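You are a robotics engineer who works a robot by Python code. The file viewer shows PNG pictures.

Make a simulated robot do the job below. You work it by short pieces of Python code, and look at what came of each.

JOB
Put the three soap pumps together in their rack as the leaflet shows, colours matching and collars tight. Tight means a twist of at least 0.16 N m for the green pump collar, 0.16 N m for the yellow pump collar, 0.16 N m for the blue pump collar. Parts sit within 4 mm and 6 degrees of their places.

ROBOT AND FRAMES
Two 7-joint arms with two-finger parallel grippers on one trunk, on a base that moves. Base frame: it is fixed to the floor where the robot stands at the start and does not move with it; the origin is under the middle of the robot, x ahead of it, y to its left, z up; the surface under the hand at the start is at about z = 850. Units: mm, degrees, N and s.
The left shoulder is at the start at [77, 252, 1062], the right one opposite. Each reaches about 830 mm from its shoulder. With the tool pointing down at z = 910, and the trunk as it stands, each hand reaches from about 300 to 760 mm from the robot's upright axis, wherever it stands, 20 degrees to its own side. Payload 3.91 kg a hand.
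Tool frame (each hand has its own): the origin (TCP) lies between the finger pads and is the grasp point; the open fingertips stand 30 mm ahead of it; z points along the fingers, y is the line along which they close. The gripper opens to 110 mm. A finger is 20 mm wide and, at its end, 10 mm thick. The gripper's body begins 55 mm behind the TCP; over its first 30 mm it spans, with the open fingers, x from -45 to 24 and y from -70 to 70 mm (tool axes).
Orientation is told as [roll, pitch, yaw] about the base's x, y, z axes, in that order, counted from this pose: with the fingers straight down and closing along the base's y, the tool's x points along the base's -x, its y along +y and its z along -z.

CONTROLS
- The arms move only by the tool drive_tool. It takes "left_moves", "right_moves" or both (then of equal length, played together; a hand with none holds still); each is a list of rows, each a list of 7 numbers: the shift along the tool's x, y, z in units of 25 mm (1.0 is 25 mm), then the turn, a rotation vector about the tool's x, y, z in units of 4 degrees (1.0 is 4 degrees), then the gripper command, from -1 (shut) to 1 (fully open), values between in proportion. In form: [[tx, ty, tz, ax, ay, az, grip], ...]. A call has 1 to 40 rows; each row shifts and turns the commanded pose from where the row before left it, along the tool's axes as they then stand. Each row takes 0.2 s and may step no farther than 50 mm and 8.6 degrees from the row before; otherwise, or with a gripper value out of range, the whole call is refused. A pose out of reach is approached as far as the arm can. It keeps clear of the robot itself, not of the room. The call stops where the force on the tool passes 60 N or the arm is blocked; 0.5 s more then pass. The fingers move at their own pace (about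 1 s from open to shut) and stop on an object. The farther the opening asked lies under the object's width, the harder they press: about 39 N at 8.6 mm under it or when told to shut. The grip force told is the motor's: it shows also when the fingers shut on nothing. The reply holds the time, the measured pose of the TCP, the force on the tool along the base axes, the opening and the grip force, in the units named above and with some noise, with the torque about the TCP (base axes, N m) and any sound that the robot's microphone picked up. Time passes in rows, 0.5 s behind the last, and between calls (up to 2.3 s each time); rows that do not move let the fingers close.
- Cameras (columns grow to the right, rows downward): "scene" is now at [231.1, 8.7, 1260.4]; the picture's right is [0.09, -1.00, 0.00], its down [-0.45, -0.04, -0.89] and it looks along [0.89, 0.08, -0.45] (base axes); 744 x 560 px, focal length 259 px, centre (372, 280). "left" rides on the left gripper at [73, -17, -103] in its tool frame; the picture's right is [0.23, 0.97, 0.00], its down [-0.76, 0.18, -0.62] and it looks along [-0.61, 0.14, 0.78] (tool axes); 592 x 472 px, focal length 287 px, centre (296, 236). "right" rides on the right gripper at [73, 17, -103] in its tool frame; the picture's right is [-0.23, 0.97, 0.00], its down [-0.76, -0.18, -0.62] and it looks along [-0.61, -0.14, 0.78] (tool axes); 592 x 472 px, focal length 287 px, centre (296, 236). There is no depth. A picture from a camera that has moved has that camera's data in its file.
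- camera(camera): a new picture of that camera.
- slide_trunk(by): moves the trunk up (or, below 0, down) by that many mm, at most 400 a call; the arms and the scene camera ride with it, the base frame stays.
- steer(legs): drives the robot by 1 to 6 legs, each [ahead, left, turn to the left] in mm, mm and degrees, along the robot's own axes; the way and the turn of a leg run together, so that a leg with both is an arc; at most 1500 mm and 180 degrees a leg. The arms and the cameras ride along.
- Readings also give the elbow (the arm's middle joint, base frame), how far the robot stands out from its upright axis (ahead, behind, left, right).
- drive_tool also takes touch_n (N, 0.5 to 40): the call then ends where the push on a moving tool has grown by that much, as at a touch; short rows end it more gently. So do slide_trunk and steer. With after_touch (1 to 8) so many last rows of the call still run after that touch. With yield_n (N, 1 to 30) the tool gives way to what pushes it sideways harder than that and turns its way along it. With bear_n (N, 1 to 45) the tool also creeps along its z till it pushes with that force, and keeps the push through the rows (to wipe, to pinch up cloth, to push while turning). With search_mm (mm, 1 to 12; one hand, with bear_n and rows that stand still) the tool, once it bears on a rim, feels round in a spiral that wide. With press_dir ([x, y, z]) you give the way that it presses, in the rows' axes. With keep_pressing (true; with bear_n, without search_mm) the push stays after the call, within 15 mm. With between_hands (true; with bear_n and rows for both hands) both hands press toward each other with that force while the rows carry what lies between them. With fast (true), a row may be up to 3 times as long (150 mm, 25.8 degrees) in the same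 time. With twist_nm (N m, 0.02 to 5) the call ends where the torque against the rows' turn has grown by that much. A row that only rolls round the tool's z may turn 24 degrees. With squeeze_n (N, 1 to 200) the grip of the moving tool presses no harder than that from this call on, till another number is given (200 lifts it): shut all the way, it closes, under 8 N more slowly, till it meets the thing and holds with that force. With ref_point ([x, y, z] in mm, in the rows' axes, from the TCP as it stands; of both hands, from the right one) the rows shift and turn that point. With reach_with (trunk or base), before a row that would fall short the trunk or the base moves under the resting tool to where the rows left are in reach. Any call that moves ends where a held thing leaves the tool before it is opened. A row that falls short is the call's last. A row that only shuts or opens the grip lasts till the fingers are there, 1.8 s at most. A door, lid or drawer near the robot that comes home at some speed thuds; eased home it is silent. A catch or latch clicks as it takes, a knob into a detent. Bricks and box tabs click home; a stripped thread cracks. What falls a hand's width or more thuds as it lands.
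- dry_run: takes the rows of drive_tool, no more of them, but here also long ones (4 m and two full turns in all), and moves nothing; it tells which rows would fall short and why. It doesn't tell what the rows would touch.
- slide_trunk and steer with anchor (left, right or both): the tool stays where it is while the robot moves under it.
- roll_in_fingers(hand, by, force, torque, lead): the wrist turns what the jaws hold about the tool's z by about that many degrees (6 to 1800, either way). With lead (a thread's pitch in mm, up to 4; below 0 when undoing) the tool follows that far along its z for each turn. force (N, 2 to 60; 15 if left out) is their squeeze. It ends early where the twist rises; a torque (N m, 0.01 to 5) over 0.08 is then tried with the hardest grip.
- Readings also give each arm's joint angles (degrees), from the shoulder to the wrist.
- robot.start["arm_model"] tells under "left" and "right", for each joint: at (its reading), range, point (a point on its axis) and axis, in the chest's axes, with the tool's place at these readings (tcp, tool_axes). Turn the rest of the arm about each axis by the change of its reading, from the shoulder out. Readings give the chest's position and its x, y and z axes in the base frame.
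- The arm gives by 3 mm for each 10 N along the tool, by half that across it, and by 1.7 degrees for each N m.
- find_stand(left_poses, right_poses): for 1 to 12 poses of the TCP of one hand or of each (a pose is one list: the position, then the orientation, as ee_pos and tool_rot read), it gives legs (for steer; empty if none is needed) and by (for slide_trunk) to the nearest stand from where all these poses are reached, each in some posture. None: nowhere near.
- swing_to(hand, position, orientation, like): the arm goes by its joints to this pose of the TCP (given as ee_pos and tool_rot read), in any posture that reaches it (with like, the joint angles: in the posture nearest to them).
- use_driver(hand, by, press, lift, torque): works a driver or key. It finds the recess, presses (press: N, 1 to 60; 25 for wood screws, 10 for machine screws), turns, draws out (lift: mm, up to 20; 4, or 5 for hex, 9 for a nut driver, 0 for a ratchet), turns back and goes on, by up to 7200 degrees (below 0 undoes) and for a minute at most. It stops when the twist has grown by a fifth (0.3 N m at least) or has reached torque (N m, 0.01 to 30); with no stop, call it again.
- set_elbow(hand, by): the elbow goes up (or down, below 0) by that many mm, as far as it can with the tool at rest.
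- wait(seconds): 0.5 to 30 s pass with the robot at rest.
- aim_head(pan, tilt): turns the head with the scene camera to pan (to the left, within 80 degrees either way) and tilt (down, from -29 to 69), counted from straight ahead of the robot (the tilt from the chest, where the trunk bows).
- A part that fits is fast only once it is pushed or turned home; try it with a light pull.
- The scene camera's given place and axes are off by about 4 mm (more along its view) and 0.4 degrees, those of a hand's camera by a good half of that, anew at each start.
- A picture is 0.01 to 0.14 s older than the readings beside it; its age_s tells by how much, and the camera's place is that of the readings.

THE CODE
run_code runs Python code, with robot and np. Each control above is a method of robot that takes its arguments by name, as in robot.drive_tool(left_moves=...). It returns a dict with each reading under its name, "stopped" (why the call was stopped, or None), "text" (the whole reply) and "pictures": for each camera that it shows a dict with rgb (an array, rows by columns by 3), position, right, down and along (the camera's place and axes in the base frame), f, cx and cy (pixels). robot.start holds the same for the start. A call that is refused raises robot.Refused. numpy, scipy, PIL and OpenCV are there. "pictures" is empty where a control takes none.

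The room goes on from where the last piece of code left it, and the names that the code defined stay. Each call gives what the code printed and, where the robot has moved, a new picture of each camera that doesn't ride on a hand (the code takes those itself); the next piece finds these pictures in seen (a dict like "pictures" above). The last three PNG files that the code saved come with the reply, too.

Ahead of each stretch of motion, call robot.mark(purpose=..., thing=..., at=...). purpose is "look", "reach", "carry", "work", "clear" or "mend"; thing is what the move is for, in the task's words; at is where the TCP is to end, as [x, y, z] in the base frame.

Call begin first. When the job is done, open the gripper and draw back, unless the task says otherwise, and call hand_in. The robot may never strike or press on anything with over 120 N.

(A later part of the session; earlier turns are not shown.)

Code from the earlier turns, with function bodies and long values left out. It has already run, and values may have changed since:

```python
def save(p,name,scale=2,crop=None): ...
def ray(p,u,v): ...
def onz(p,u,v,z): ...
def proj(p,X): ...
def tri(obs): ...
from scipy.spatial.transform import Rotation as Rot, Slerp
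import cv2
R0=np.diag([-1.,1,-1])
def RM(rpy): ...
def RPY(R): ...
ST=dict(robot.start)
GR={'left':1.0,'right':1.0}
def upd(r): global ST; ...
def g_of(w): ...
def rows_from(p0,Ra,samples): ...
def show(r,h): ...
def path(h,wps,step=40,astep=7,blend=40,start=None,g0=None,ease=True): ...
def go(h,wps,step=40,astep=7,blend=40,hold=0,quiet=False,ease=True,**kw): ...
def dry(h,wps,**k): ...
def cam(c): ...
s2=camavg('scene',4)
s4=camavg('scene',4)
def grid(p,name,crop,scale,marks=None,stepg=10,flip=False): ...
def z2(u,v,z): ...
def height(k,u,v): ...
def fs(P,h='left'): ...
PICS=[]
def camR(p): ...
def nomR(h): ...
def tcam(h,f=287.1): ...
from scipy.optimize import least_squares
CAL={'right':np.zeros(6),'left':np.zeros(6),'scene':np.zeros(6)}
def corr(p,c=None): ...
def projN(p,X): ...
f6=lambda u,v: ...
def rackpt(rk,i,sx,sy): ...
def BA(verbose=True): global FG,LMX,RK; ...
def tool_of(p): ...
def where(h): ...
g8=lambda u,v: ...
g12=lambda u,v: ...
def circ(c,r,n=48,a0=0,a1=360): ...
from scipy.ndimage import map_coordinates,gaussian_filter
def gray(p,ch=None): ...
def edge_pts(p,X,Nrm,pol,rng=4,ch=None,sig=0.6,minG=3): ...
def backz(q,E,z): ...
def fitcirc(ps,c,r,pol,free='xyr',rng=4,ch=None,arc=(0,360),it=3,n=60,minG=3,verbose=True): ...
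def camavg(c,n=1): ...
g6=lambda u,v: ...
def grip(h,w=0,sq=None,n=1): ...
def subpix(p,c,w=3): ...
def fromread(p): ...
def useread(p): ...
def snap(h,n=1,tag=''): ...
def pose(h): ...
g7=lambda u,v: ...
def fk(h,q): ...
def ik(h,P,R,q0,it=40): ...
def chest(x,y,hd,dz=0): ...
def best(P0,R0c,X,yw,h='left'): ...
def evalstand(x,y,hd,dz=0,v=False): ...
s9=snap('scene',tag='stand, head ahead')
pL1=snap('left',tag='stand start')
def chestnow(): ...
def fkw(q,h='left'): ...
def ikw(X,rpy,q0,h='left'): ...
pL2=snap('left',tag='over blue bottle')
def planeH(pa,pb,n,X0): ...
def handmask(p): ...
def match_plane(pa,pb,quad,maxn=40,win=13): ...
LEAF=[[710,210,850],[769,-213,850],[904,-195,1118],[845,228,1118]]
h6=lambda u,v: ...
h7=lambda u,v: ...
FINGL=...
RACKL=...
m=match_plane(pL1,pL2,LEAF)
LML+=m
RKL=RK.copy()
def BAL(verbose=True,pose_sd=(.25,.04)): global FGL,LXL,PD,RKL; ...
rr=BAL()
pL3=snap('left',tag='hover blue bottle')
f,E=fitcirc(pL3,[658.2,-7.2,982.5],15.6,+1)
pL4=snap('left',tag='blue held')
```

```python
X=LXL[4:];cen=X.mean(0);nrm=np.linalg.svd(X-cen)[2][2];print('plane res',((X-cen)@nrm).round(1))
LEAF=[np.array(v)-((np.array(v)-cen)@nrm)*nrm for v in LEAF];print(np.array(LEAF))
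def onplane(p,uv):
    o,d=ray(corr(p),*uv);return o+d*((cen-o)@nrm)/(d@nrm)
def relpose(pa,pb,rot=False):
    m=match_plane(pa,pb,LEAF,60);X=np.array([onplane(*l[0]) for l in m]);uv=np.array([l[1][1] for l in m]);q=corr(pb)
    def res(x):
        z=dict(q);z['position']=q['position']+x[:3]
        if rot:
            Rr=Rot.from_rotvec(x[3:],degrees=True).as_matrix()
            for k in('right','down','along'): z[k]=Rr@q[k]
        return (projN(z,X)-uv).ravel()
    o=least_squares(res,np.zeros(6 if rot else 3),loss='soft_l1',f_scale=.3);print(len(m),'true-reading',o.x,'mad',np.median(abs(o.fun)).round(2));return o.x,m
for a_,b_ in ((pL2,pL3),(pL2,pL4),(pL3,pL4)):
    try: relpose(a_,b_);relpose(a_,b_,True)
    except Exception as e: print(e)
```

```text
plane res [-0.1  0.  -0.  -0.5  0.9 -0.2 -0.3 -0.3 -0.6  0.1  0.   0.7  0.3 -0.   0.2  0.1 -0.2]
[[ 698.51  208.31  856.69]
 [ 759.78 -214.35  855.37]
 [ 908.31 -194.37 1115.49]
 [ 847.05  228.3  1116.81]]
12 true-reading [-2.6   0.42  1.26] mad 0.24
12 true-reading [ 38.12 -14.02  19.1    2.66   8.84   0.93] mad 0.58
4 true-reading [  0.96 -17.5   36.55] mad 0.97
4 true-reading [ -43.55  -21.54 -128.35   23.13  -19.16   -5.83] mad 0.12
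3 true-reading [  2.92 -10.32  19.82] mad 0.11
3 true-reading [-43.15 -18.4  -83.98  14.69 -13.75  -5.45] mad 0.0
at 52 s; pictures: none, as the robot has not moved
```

```python
CMD={'left':None,'right':None}
# commanded pose of the left hand, integrated from the swing
CMD['left']=(np.array([659.5,-6.3,962.4]),RM([0.1,0.0,-8.2]))
def snap(h,n=1,tag=''):
    p=dict(cam(h)); p['h']=h; p['tag']=tag
    if h!='scene':
        p['w']=ST[h+'_width'];p['ee']=np.array(ST[h+'_ee_pos']);p['rot']=np.array(ST[h+'_tool_rot']);p['q']=ST[h+'_joint angles']
        a,b=tool_of(p);p['picpos']=a;p['picR']=b;p['fk']=fkw(p['q'],h)[0];p['cmd']=None if CMD[h] is None else CMD[h][0].copy();p['chest']=ST['chest position']
        print('pic',len(PICS),tag,'read',p['ee'],'pic-read',a-p['ee'],'fk-read',p['fk']-p['ee'],'cmd-read',None if p['cmd'] is None else p['cmd']-p['ee']);useread(p)
    PICS.append(p); return p
def integ(h,rows):
    if CMD[h] is None: return
    p,R=CMD[h]
    for w in rows:
        p=p+R@np.array(w[:3])*25;R=R@Rot.from_rotvec(np.array(w[3:6])*4,degrees=True).as_matrix()
    CMD[h]=(p,R)
def go(h,wps,step=40,astep=7,blend=40,hold=0,quiet=False,ease=True,start=None,**kw):
    rows=path(h,wps,step,astep,blend,ease=ease,start=start)
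    rows+= [[0,0,0,0,0,0,rows[-1][6]]]*hold
    while rows:
        part,rows=rows[:40],rows[40:]
        r=upd(robot.drive_tool(**{h+'_moves':part},**kw)); GR[h]=part[-1][6];integ(h,part)
        if r['stopped']:
            if CMD[h] is not None: CMD[h]=(np.array([CMD[h][0][0],CMD[h][0][1],ST[h+'_ee_pos'][2]]),CMD[h][1])
            break
    if not quiet: show(r,h)
    return r
a,_=pose('left');B=rackpt(RKL,2,0,0);print(B,fkw(ST['left_joint angles'])[0])
wps=[([a[0],a[1],1125],None),([B[0],B[1],1125],[0,0,RKL[2]]),([B[0],B[1],1008],None)]
d=dry('left',wps,step=35,blend=55)
if 'every row' in d['text']:
    robot.mark(purpose='carry',thing='blue bottle',at=[B[0],B[1],968])
    r=go('left',wps,step=35,blend=55,hold=2)
    pL5=snap('left',tag='blue over pocket');grid(pL5,'a.png',(180,50,592,290),4)
```

```text
[ 532.95 -251.26  888.33] [660.18  -6.74 962.41]
18 every row is in reach
t 55.8 stopped None pos [533.5, -249.4, 1003.8] rot [0.0, 0.0, 11.1] F [0.3, -0.3, -0.5] T [0.03, -0.02, 0.0] w 55.7 gf 19.0 q [104.3, 18.6, -97.9, 78.4, 92.0, -82.5, 114.6]
pic 16 blue over pocket read [ 533.5 -249.4 1003.8] pic-read [ 0.23 -0.62  0.64] fk-read [ 0.69 -1.12  0.63] cmd-read [ 1.14 -2.65  1.94]
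at 56 s; pictures: scene, a.png
```

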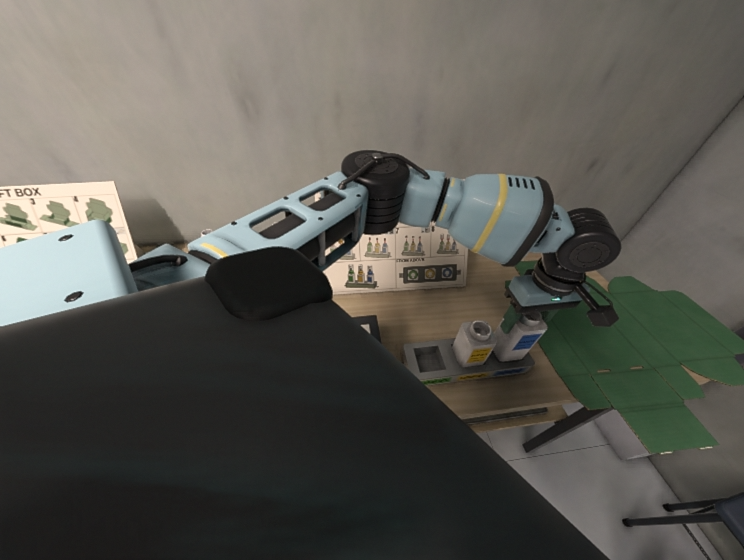

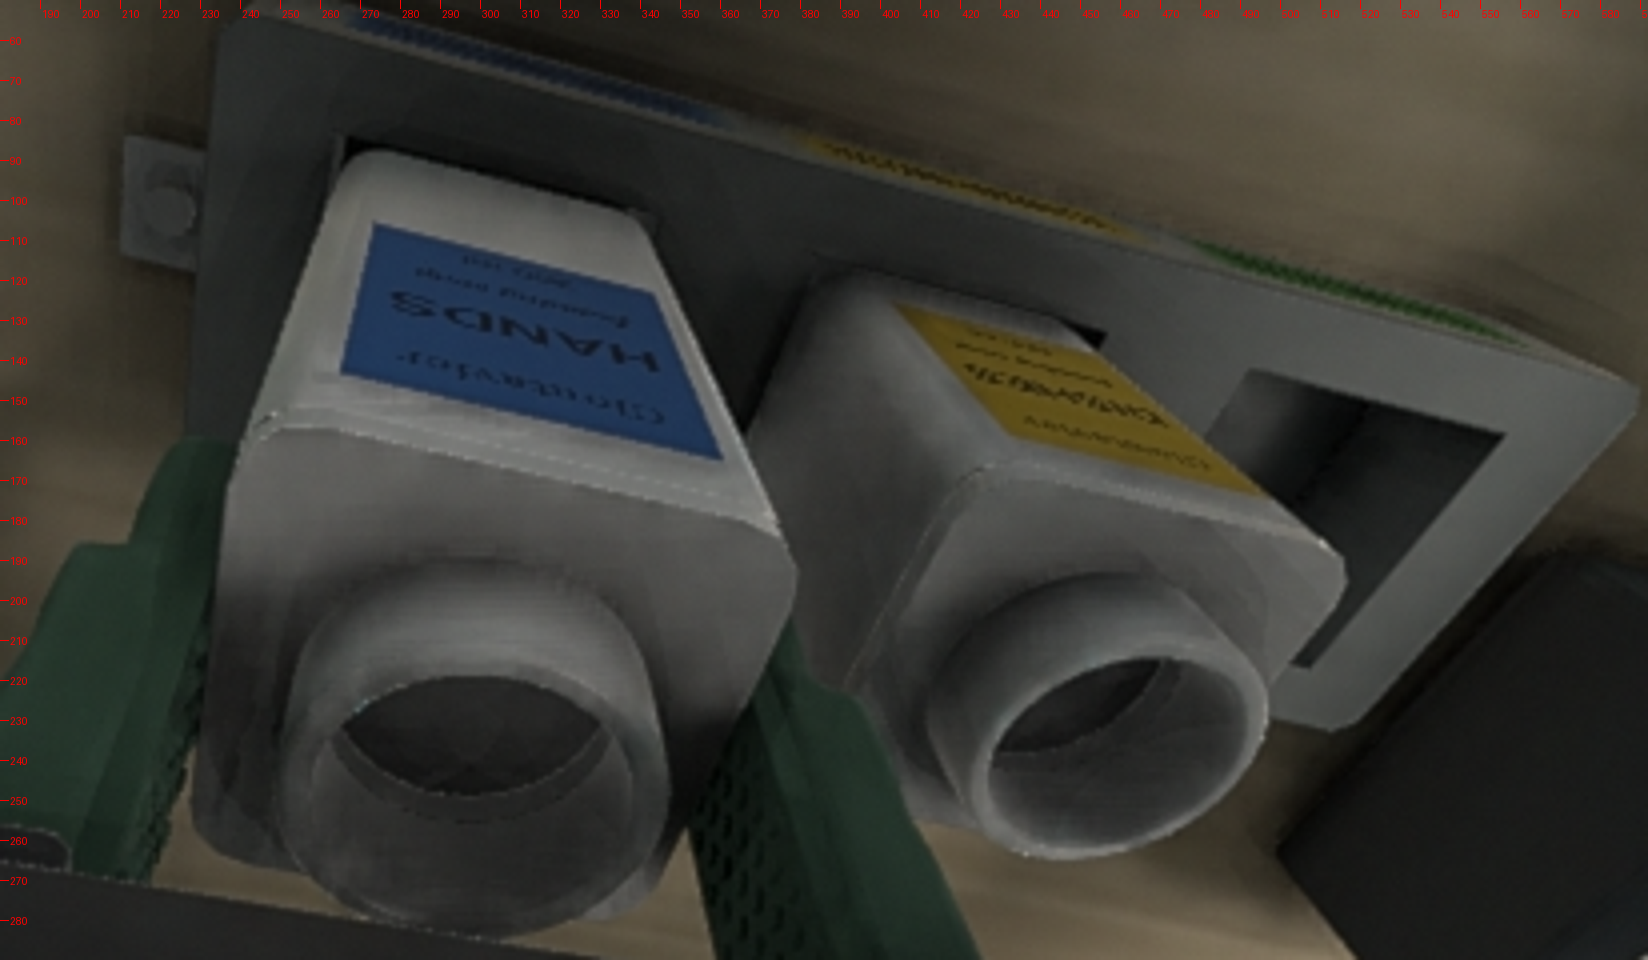

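```python
def bright(p,g=0.6): 
    q=dict(p);a=p['rgb'].astype(float)/255;a=(a/np.percentile(a,99.5)).clip(0,1)**g;q['rgb']=(a*255).astype(np.uint8);return q
def pnp_t(p,X,uv,yaw=False):
    q=corr(p);X=np.array(X);uv=np.array(uv);c=X.mean(0)
    def res(x):
        Y=X if not yaw else (X-c)@Rot.from_euler('z',x[3],degrees=True).as_matrix().T+c
        return (projN(q,Y+x[:3])-uv).ravel()
    o=least_squares(res,np.zeros(4 if yaw else 3));print('shift',o.x,'res',o.fun.round(1));return o.x
i4=lambda u,v:(180+u/4,50+v/4)
obs=[(2,-1,-1,i4(333,133)),(1,-1,1,subpix(pL5,i4(1108,331))),(0,-1,-1,subpix(pL5,i4(1247,367))),(0,-1,1,subpix(pL5,i4(1507,433))),(0,1,1,subpix(pL5,i4(1309,669)))]
print([np.round(o[3],1) for o in obs])
sh=pnp_t(pL5,[rackpt(RKL,*o[:3]) for o in obs],[o[3] for o in obs],True)
a,Rt=pose('left');pk=rackpt(RKL,2,0,0)+sh[:3];print('pocket in tool',Rt.T@(pk-a))
j7=lambda u,v:(190+u/7,70+v/7)
labuv=[j7(1197,665),j7(526,511),j7(1075,373),j7(584,246)]
labX=np.array([[28,19.9,8],[28,-19.9,8],[28,19.9,63.6],[28,-19.9,63.6]])
tcl=dict(tcam('left'),h='left')
pnp_t(tcl,labX,labuv);
pnp_t(dict(tcam('right'),h='right'),labX,[g7(885,478),g7(227,630),g7(808,205),g7(327,326)]);
grid(bright(pL5),'a.png',(240,65,370,135),12)
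```

```text
[array([263.2,  83.2]), array([457. , 132.8], dtype=float32), array([492.3, 142.1], dtype=float32), array([556.5, 158.6], dtype=float32), array([507.2, 217.2], dtype=float32)]
shift [0.83 0.75 0.87 0.17] res [ 0.  -0.1 -0.1  0.2  0.1 -0.   0.  -0.1 -0.  -0. ]
pocket in tool [ -0.06  -1.15 114.6 ]
shift [ 0.99 -0.06  1.93] res [-0.   0.1 -0.1  0.2 -0.2 -0.7  0.2  0.2]
shift [-1.47  0.    0.82] res [ 0.1 -0.1 -0.  -0.1  0.   0.1 -0.1  0.1]
at 56 s; pictures: a.png
```

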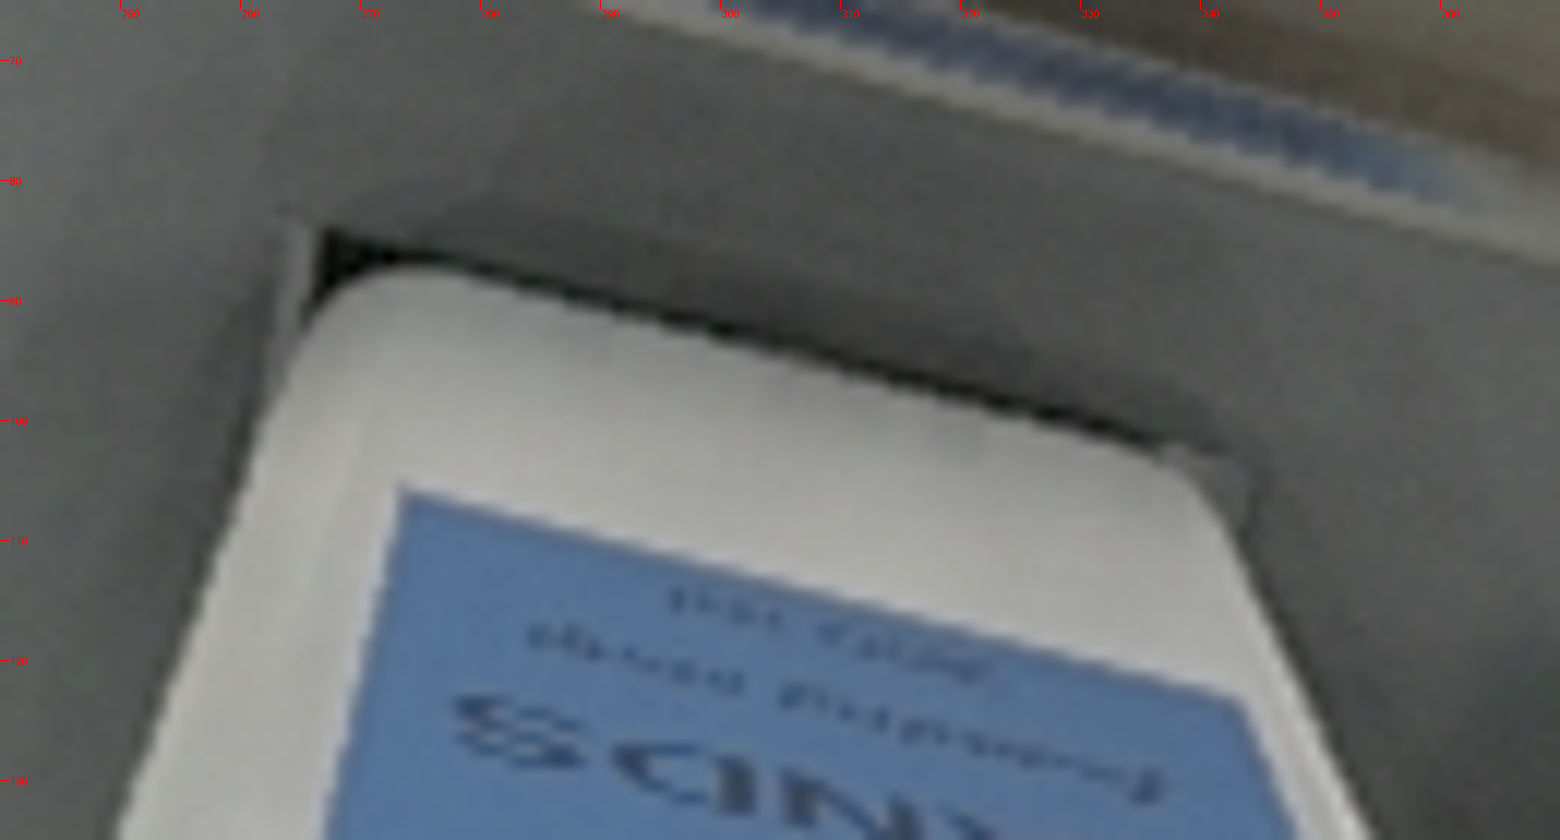

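```python
RACKL+=[(pL5,*o) for o in obs]
a,Rt=pose('left');d=Rt@np.array([-0.9,-1.1,0])
r=go('left',[(a+d,None)],hold=1)
a,Rt=pose('left')
r=go('left',[(a+[0,0,-44],None)],step=5,ease=False,touch_n=5)
pL6=snap('left',tag='blue in pocket');save(bright(pL6),'a.png',2)
```

```text
t 56.5 stopped None pos [534.7, -252.0, 1005.3] rot [0.1, 0.0, 11.1] F [-0.1, -0.7, 0.0] T [-0.02, -0.02, -0.01] w 55.7 gf 18.5 q [104.4, 18.4, -97.8, 77.7, 92.2, -82.7, 114.2]
t 57.5 stopped stopped in row 2 (left hand): the force on the tool changed by as much as was asked; the commanded pose now lies on the row's line, as far along as the tool got pos [536.0, -250.4, 1002.4] rot [0.1, 0.0, 11.1] F [0.0, -0.6, -0.1] T [0.02, -0.01, 0.02] w 55.7 gf 18.5 q [104.1, 18.4, -97.7, 77.6, 91.9, -82.6, 114.1]
pic 17 blue in pocket read [ 536.  -250.4 1002.4] pic-read [-0.13 -0.89  0.51] fk-read [ 0.41 -1.75  1.37] cmd-read [-0.09 -2.58  0.  ]
at 57 s; pictures: scene, a.png
```

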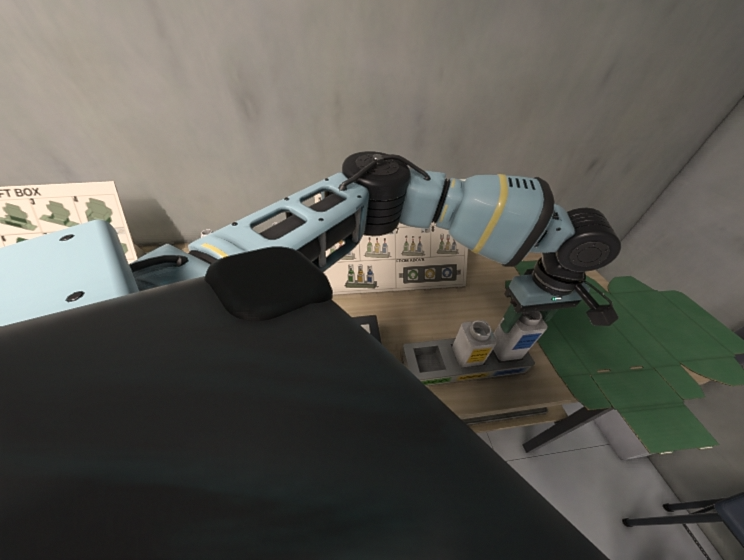

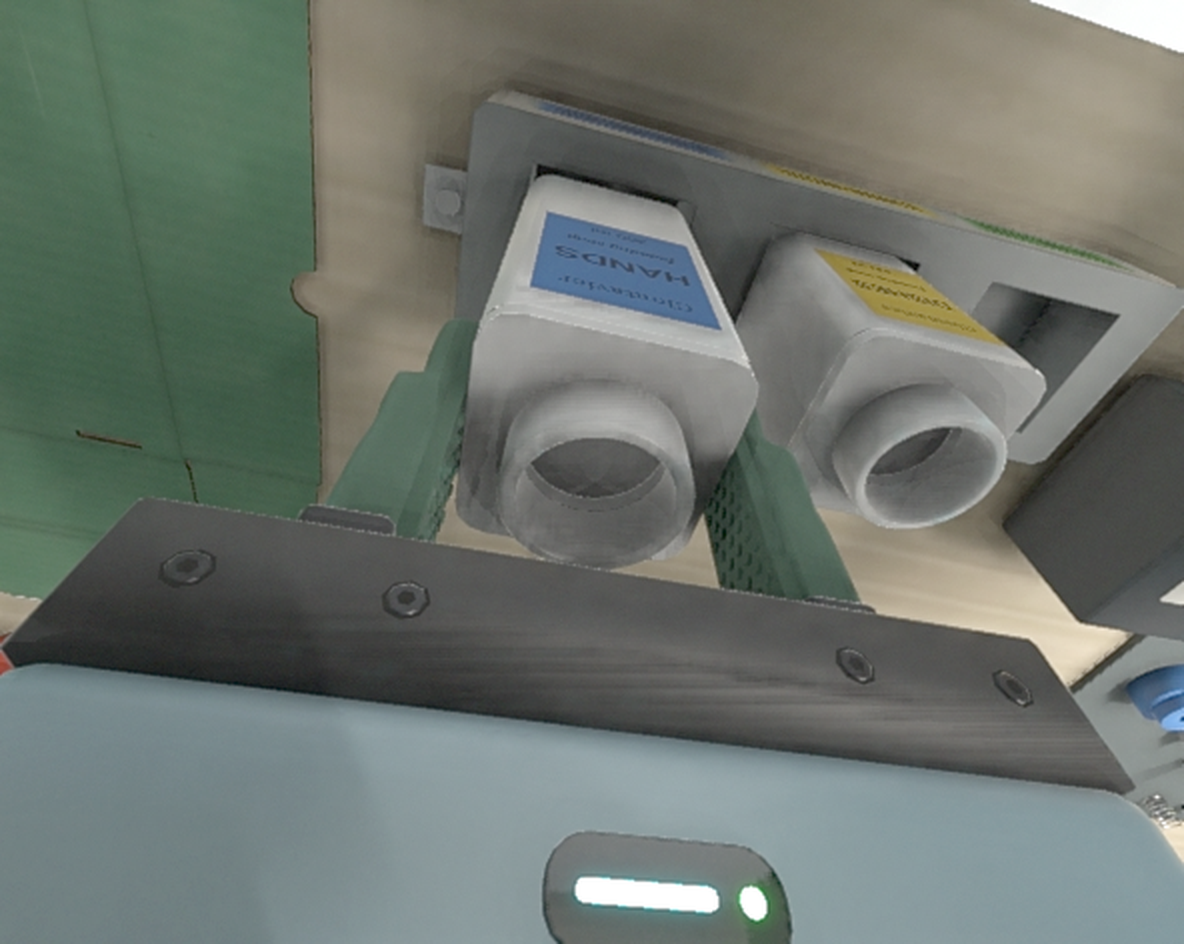

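```python
obs6=[(1,-1,1,subpix(pL6,(460,132))),(0,-1,-1,subpix(pL6,(495,141))),(0,-1,1,subpix(pL6,(560,158))),(0,1,1,subpix(pL6,(510,217)))]
print([np.round(o[3],1) for o in obs6])
sh=pnp_t(pL6,[rackpt(RKL,*o[:3]) for o in obs6],[o[3] for o in obs6])
a,Rt=pose('left');pk=rackpt(RKL,2,0,0)+sh[:3];print('pocket in tool',Rt.T@(pk-a))
sh=pnp_t(pL5,[rackpt(RKL,*o[:3]) for o in obs[1:]],[o[3] for o in obs[1:]]);print(RM(pL5['rot']).T@(rackpt(RKL,2,0,0)+sh-pL5['ee']))
grid(bright(pL6),'a.png',(240,65,370,135),12)
```

```text
[array([460., 132.], dtype=float32), array([496.4, 140.9], dtype=float32), array([560.3, 157.4], dtype=float32), array([507.7, 216. ], dtype=float32)]
shift [ 1.57  1.27 -0.2 ] res [ 0.1 -0.4 -0.8 -0.1 -0.8  0.2  1.8  0.4]
pocket in tool [  1.38   0.48 114.28]
shift [0.71 0.68 0.93] res [ 0.  -0.   0.2 -0.1 -0.   0.1 -0.2  0.1]
[  0.07  -1.19 114.55]
at 57 s; pictures: a.png
```

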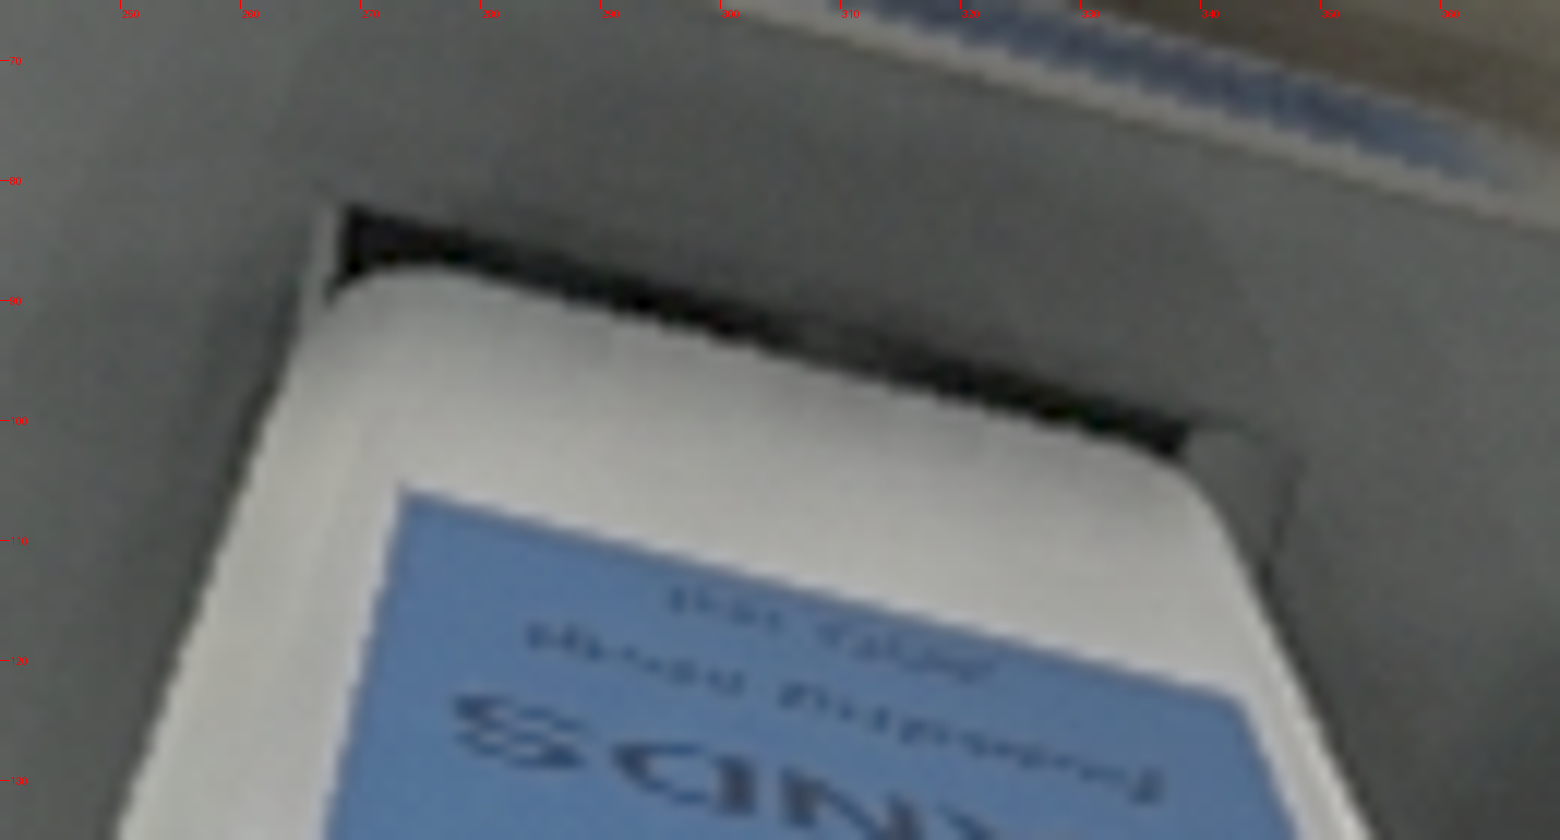

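```python
a,Rt=pose('left');d=Rt@np.array([0.9,0.45,0])
r=go('left',[(a+d+[0,0,0.5],None)],hold=1)
a,Rt=pose('left')
r=go('left',[(a+[0,0,-42],None)],step=5,ease=False,touch_n=5)
pL7=snap('left',tag='blue in pocket');save(bright(pL7),'a.png',2)
```

```text
t 58.1 stopped None pos [534.7, -250.6, 1004.7] rot [0.0, 0.0, 11.1] F [0.2, 0.0, 0.0] T [0.0, 0.0, 0.0] w 55.7 gf 18.7 q [104.1, 18.4, -97.6, 77.9, 91.9, -82.7, 114.3]
t 60.5 stopped stopped in row 9 (left hand): the force on the tool changed by as much as was asked; the commanded pose now lies on the row's line, as far along as the tool got pos [533.7, -252.0, 969.1] rot [0.1, 0.0, 11.2] F [0.2, 0.2, -0.3] T [0.06, 0.04, 0.03] w 55.7 gf 19.2 q [100.7, 17.7, -98.5, 76.5, 89.4, -80.2, 114.1]
pic 18 blue in pocket read [ 533.7 -252.   969.1] pic-read [ 2.48  0.21 -0.56] fk-read [ 0.33 -0.45  0.3 ] cmd-read [ 1.4  -0.66  0.  ]
at 60 s; pictures: scene, a.png
```

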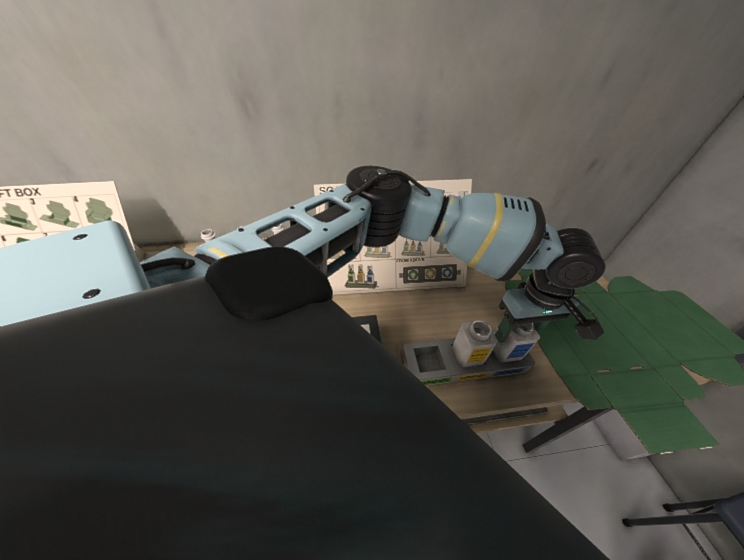

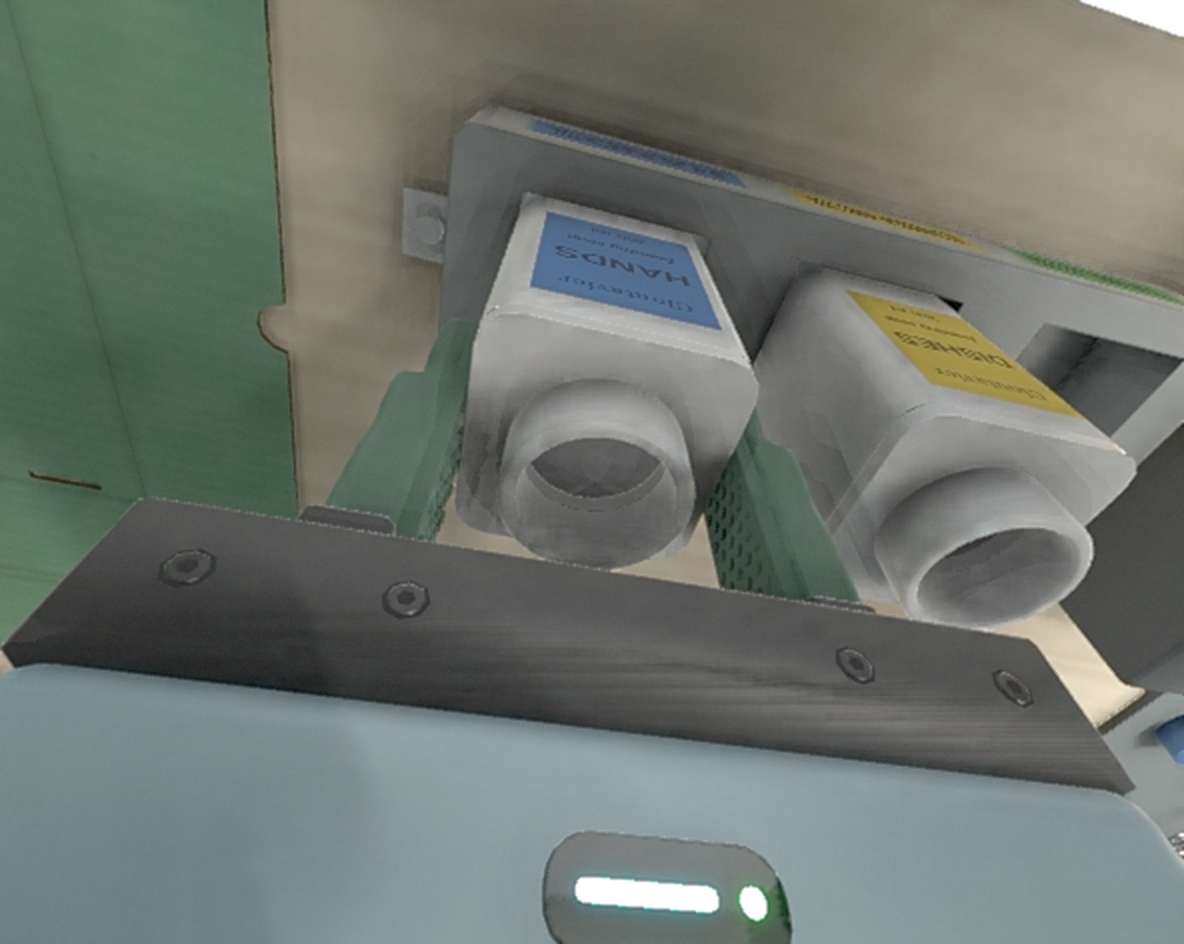

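```python
a,_=pose('left')
Rlook=Rot.from_euler('z',-85,degrees=True).as_matrix()@Rot.from_euler('y',-18,degrees=True).as_matrix()@R0
wps=[([a[0],a[1],1085],None),([680,300,1125],[0,0,-45]),([895,335,1125],Rlook)]
d=dry('left',wps,step=42,blend=60)
if 'every row' in d['text']:
    robot.mark(purpose='clear',thing='blue bottle',at=[a[0],a[1],1085])
    grip('left',66,sq=200)
    robot.mark(purpose='look',thing='green bottle',at=[895,335,1125])
    r=go('left',wps,step=42,blend=60,hold=1)
    pL8=snap('left',tag='behind leaflet');save(pL8,'a.png',2.5)
```

```text
25 every row is in reach
t 61.3 stopped None pos [533.9, -252.5, 968.6] rot [0.0, 0.0, 11.0] F [0.1, -0.3, -0.2] T [0.0, 0.01, -0.01] w 65.7 gf 0.1 q [100.7, 17.6, -98.4, 76.3, 89.4, -80.3, 114.0]
t 66.9 stopped None pos [893.8, 335.8, 1128.4] rot [0.2, -17.9, -85.2] F [-0.1, -1.2, 0.3] T [-0.01, 0.0, 0.0] w 65.7 gf 0.0 q [114.6, 76.0, -85.3, 35.2, 96.9, -98.0, -79.8]
pic 19 behind leaflet read [ 893.8  335.8 1128.4] pic-read [ 0.21 -1.27 -0.47] fk-read [ 0.44 -1.32  0.59] cmd-read [ 0.02 -0.06 -0.85]
at 67 s; pictures: scene, a.png
```

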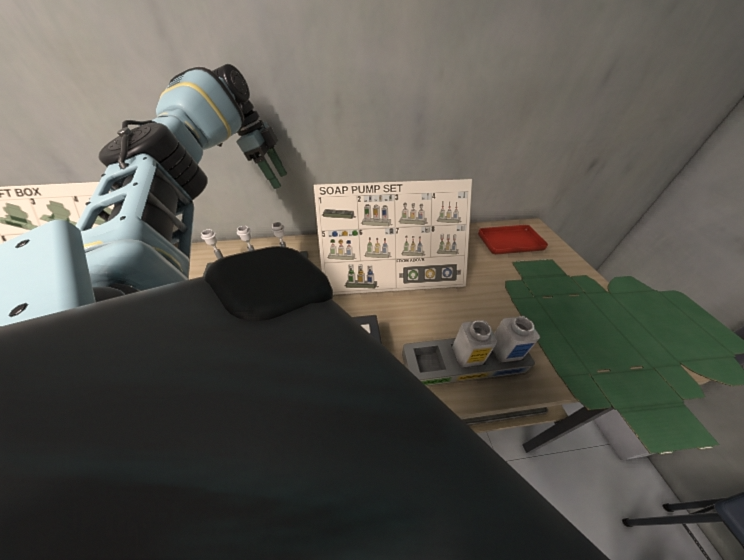

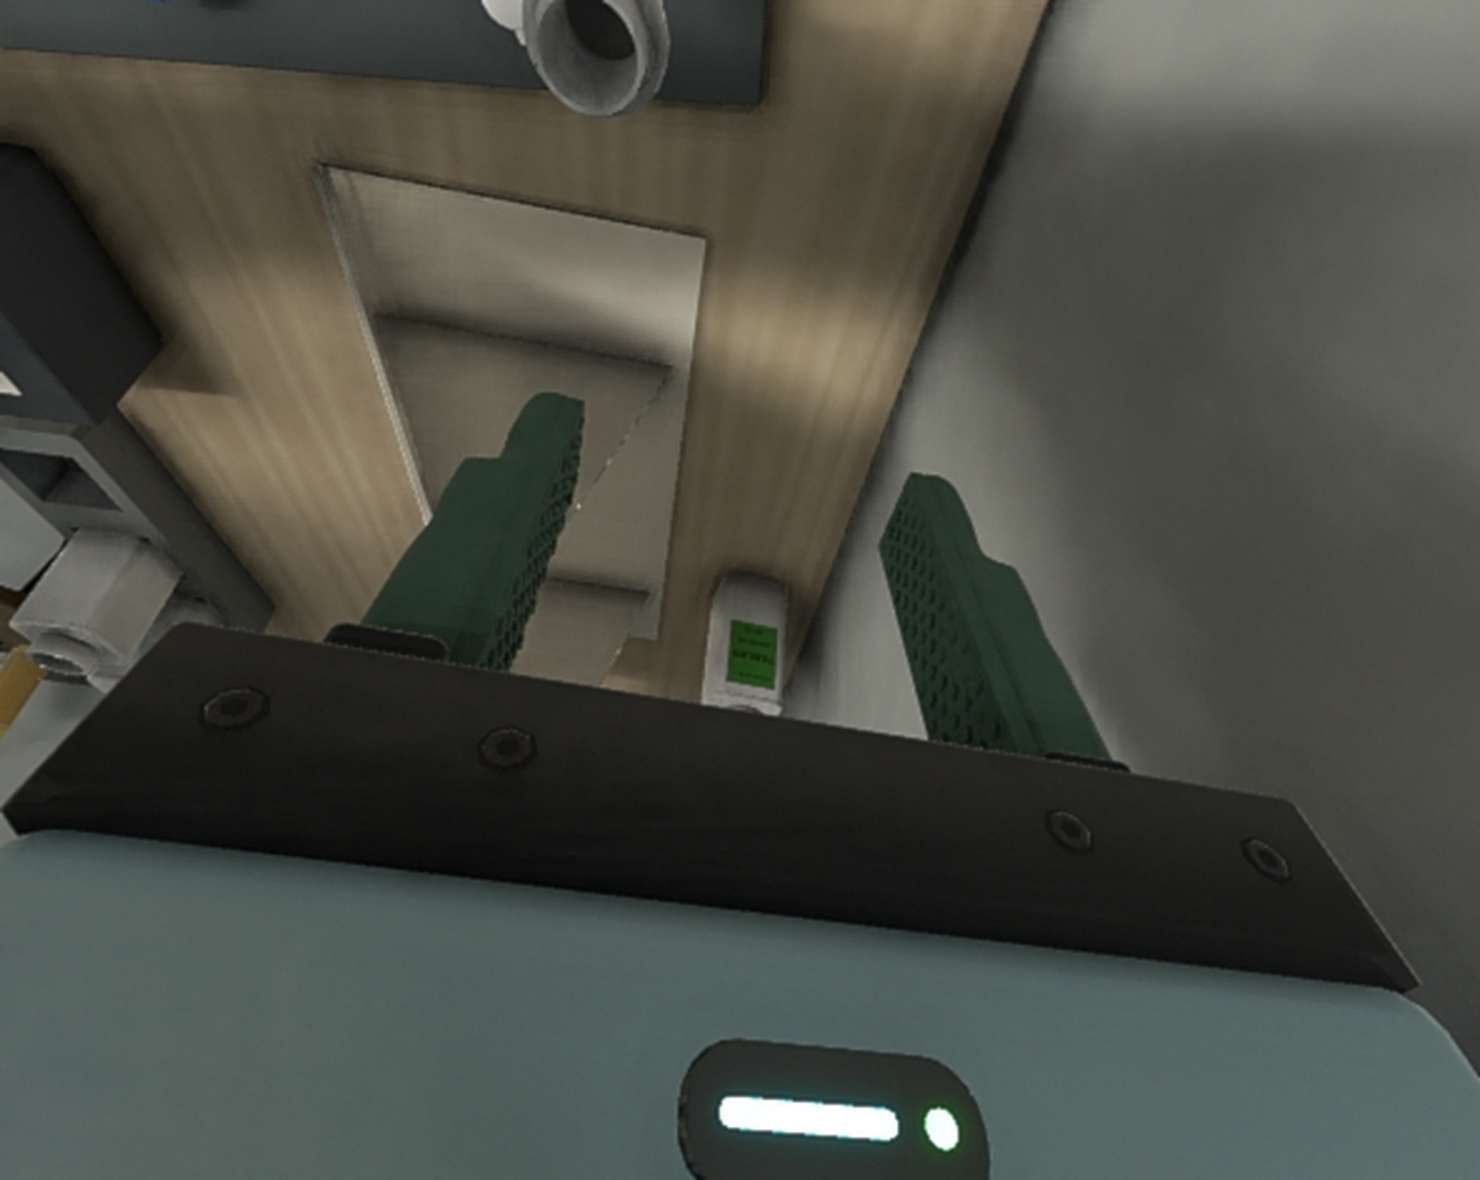

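```python
q=corr(pL8)
for n,c in dict(foot_front=(322,163),foot_back=(707,239),foot_far=(657,638),strut1=(672,366),strut1f=(375,315),strut2=(649,593),edge1=(1050,0),edge2=(900,385),edge3=(795,665),b1=(724,578),b2=(785,586),matcorner=(762,104)).items(): print(n,onz(q,c[0]/2.5,c[1]/2.5,851))
grid(bright(pL8),'a.png',(260,215,340,300),16)
```

```text
foot_front [703.74 201.29 851.  ]
foot_back [890.03 227.58 851.  ]
foot_far [ 951.27 -183.88  851.  ]
strut1 [891.04 143.63 851.  ]
strut1f [719.41 117.91 851.  ]
strut2 [ 927.72 -107.44  851.  ]
edge1 [990.08 364.81 851.  ]
edge2 [1024.61  178.75  851.  ]
edge3 [1095.21 -179.42  851.  ]
b1 [983.46 -58.52 851.  ]
b2 [1035.75  -49.39  851.  ]
matcorner [896.61 294.72 851.  ]
at 67 s; pictures: a.png
```

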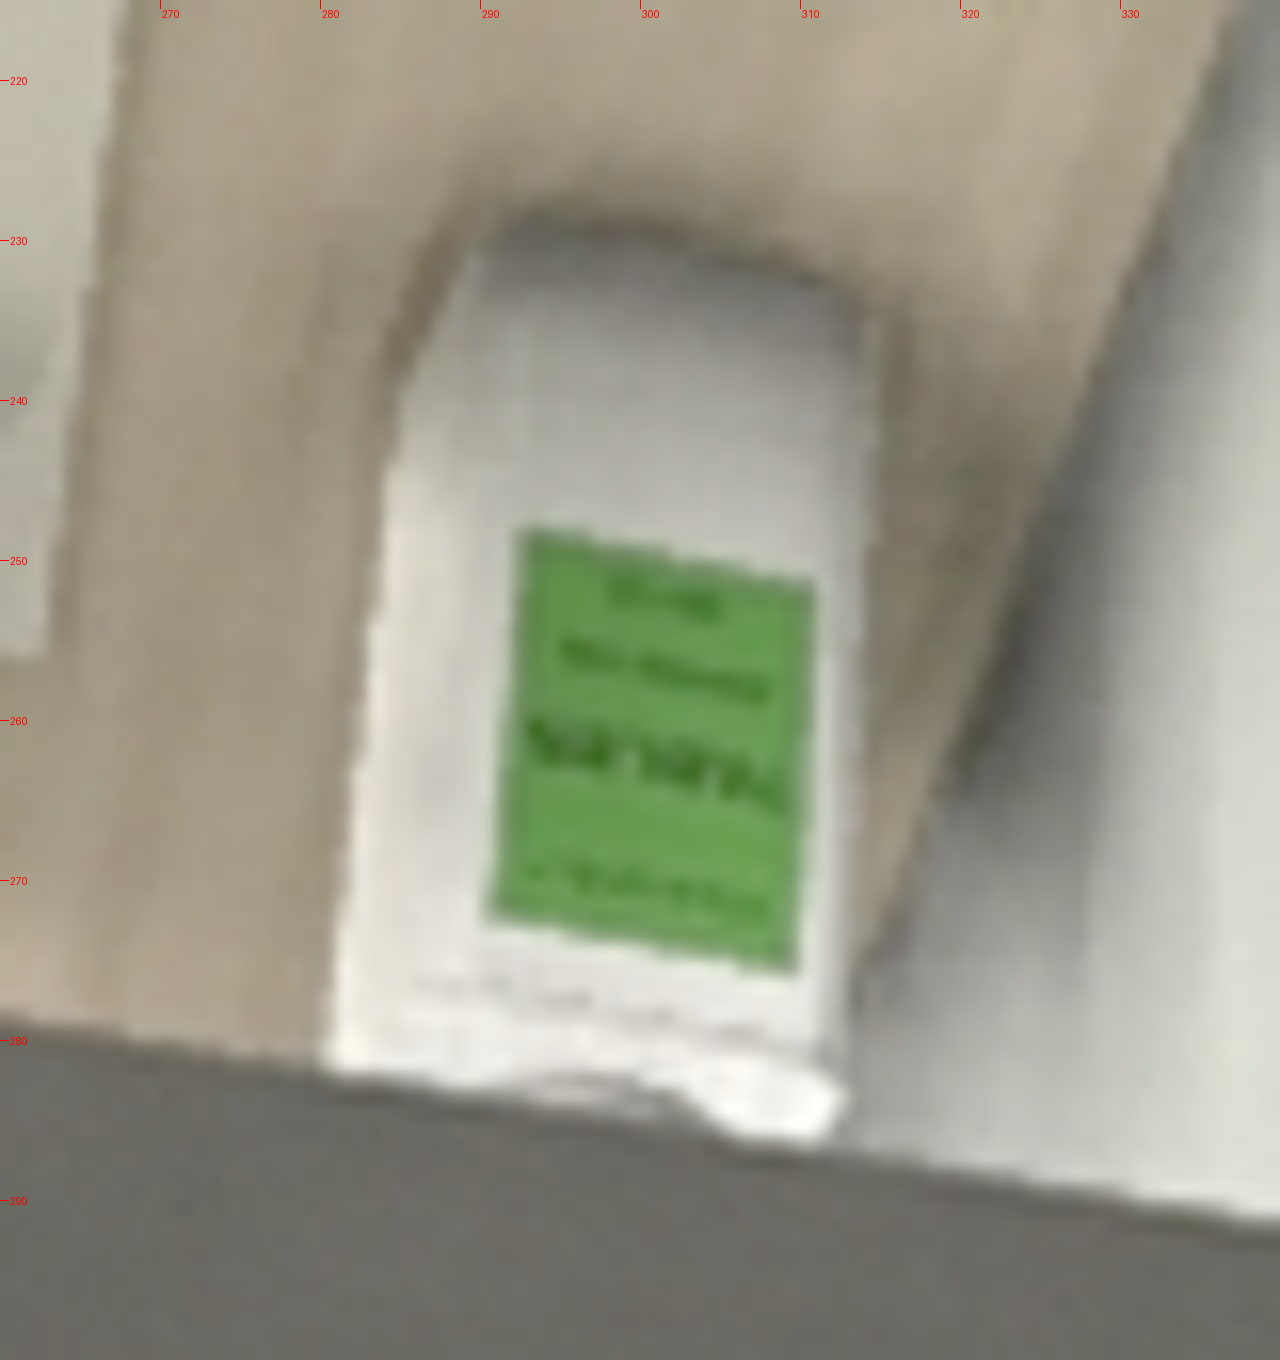

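```python
k16=lambda u,v:(260+u/16,215+v/16)
c4=[onz(q,*k16(u,v),z) for u,v,z in((521,526,898.5),(819,585,898.5),(487,917,954),(799,975,954))];print(np.array(c4))
e=(c4[1]+c4[3]-c4[0]-c4[2])[:2];e/=np.linalg.norm(e);nG=np.array([-e[1],e[0]]);cG=np.mean(c4,0)[:2]-28*nG
print('label normal az',np.degrees(np.arctan2(nG[1],nG[0])),'centre',cG)
# bench back edge (wall just beyond)
e1=np.array([990.1,364.8]);e3=np.array([1095.2,-179.4]);u=(e3-e1)/np.linalg.norm(e3-e1);nW=np.array([-u[1],u[0]]);print('wall normal',nW,np.degrees(np.arctan2(nW[1],nW[0])),'dist to edge',(e1-cG)@nW)
tl=np.array(LEAF[3][:2]);tr=np.array(LEAF[2][:2]);u2=(tr-tl)/np.linalg.norm(tr-tl);n2=np.array([-u2[1],u2[0]]);print('dist to leaflet top',(cG-tl)@n2,'along',(tr-cG)@u2)
for yw in (-70,20,-160,110):
    print(yw,end=' ');fs([[cG[0],cG[1],z,0,0,yw] for z in (962,1260)])
    print(yw,'right',end=' ');fs([[cG[0],cG[1],z,0,0,yw] for z in (962,1100)],'right')
save(bright(pL8,.5),'a.png',4,(300,0,592,300))
```

```text
[[ 989.96  -46.    898.5 ]
 [1029.34  -44.32  898.5 ]
 [ 989.67  -44.99  954.  ]
 [1028.72  -43.63  954.  ]]
label normal az 92.21890379866252 centre [1010.51  -72.71]
wall normal [0.98 0.19] 10.930817991026753 dist to edge 62.92621011762884
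dist to leaflet top 118.58781994027069 along 105.73546392145053
-70 legs: [[450.0, -150.0, 0.0]]
by: 0.0
-70 right legs: [[75.0, 150.0, 0.0], [0.0, 0.0, 90.0]]
by: 0.0
20 legs: [[450.0, -150.0, 0.0]]
by: 0.0
20 right legs: [[75.0, 150.0, 0.0], [0.0, 0.0, 90.0]]
by: 0.0
-160 legs: [[450.0, -150.0, 0.0]]
by: 0.0
-160 right legs: [[75.0, 150.0, 0.0], [0.0, 0.0, 90.0]]
by: 0.0
110 legs: [[450.0, -150.0, 0.0]]
by: 0.0
110 right legs: [[75.0, 150.0, 0.0], [0.0, 0.0, 90.0]]
by: 0.0
at 67 s; pictures: scene, a.png
```

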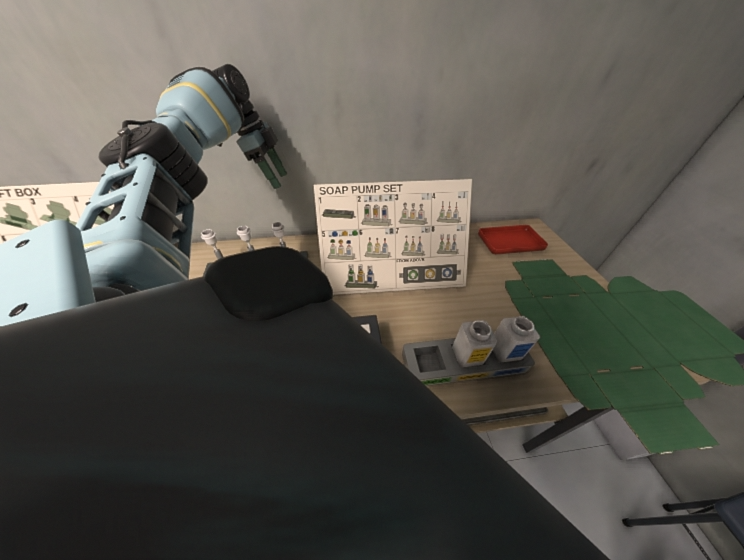

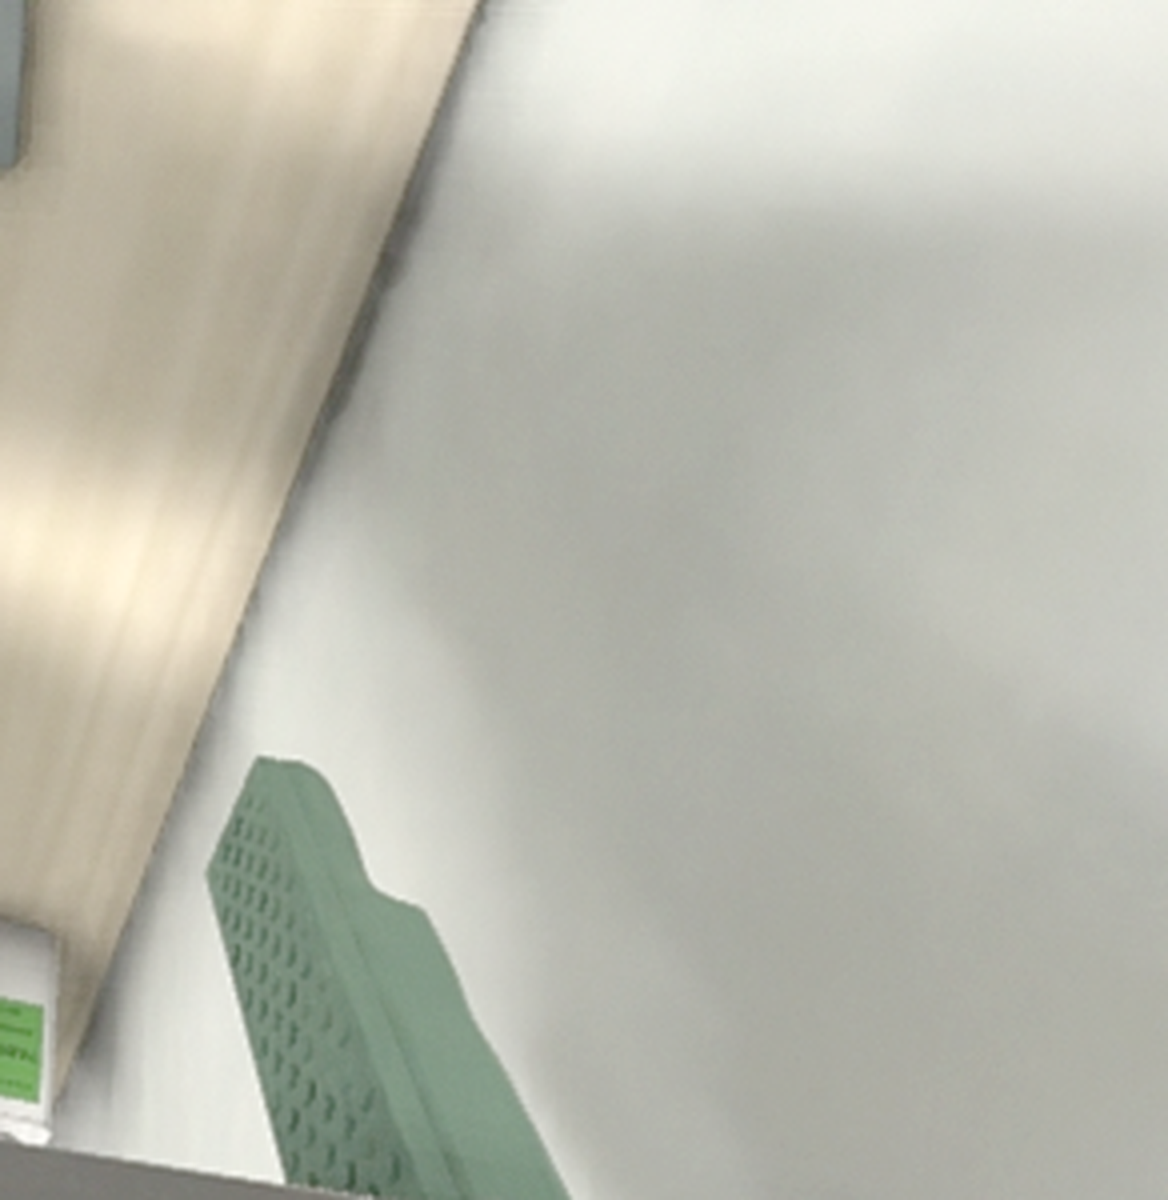

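```python
from PIL import ImageDraw
def sphere_marks(p,c,r,n=24):
    q=corr(p);d=c-q['position'];d/=np.linalg.norm(d);u=np.cross(d,[0,0,1.]);u/=np.linalg.norm(u);v=np.cross(d,u)
    a=np.linspace(0,2*np.pi,n,endpoint=False);return projN(q,c+r*(np.outer(np.cos(a),u)+np.outer(np.sin(a),v)))
# start pose of the left arm seen from the side in s4
P0=np.array(robot.start['chest position']);Rc=np.array(robot.start['chest axes']).T
t,R,pts,ax=fk('left',robot.start['left_joint angles']);W=P0+Rc@pts[5];El=P0+Rc@pts[3];T=P0+Rc@t;Rt=Rc@R
u=(El-W)/np.linalg.norm(El-W)
mk=[sphere_marks(s4,W,45),sphere_marks(s4,W+u*110,65),sphere_marks(s4,El,55),sphere_marks(s4,T+Rt@[73,-17,-103],25)]
mk+=[projN(corr(s4),T+np.array([[x,y,z] for x in np.arange(-45,26,5) for y in(-70,) for z in(-55,-85,-110)])@Rt.T)]
grid(s4,'a.png',(230,120,560,400),5,marks=mk)
mk=[sphere_marks(s2,W,45),sphere_marks(s2,T+Rt@[73,-17,-103],25),projN(corr(s2),T+np.array([[x,y,z] for x in np.arange(-45,26,5) for y in(-70,) for z in(-55,-85,-110)])@Rt.T)]
grid(s2,'b.png',(90,0,340,310),5,marks=mk)
for c in ((1200,872),(1480,985),(930,720)): print('wall foot',onz(corr(s9),c[0]/2,c[1]/2,0))
print('stool',onz(corr(s9),670,390,620),'box',onz(corr(s9),515,455,0),'chair',onz(corr(s9),477,408,0))
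```

```text
wall foot [ -201.58 -1295.81     0.  ]
wall foot [ -684.95 -1457.08     0.  ]
wall foot [  520.49 -1223.2      0.  ]
stool [ -163.36 -1090.25   620.  ] box [  70.53 -896.85    0.  ] chair [ 311.39 -981.04    0.  ]
at 67 s; pictures: a.png, b.png
```

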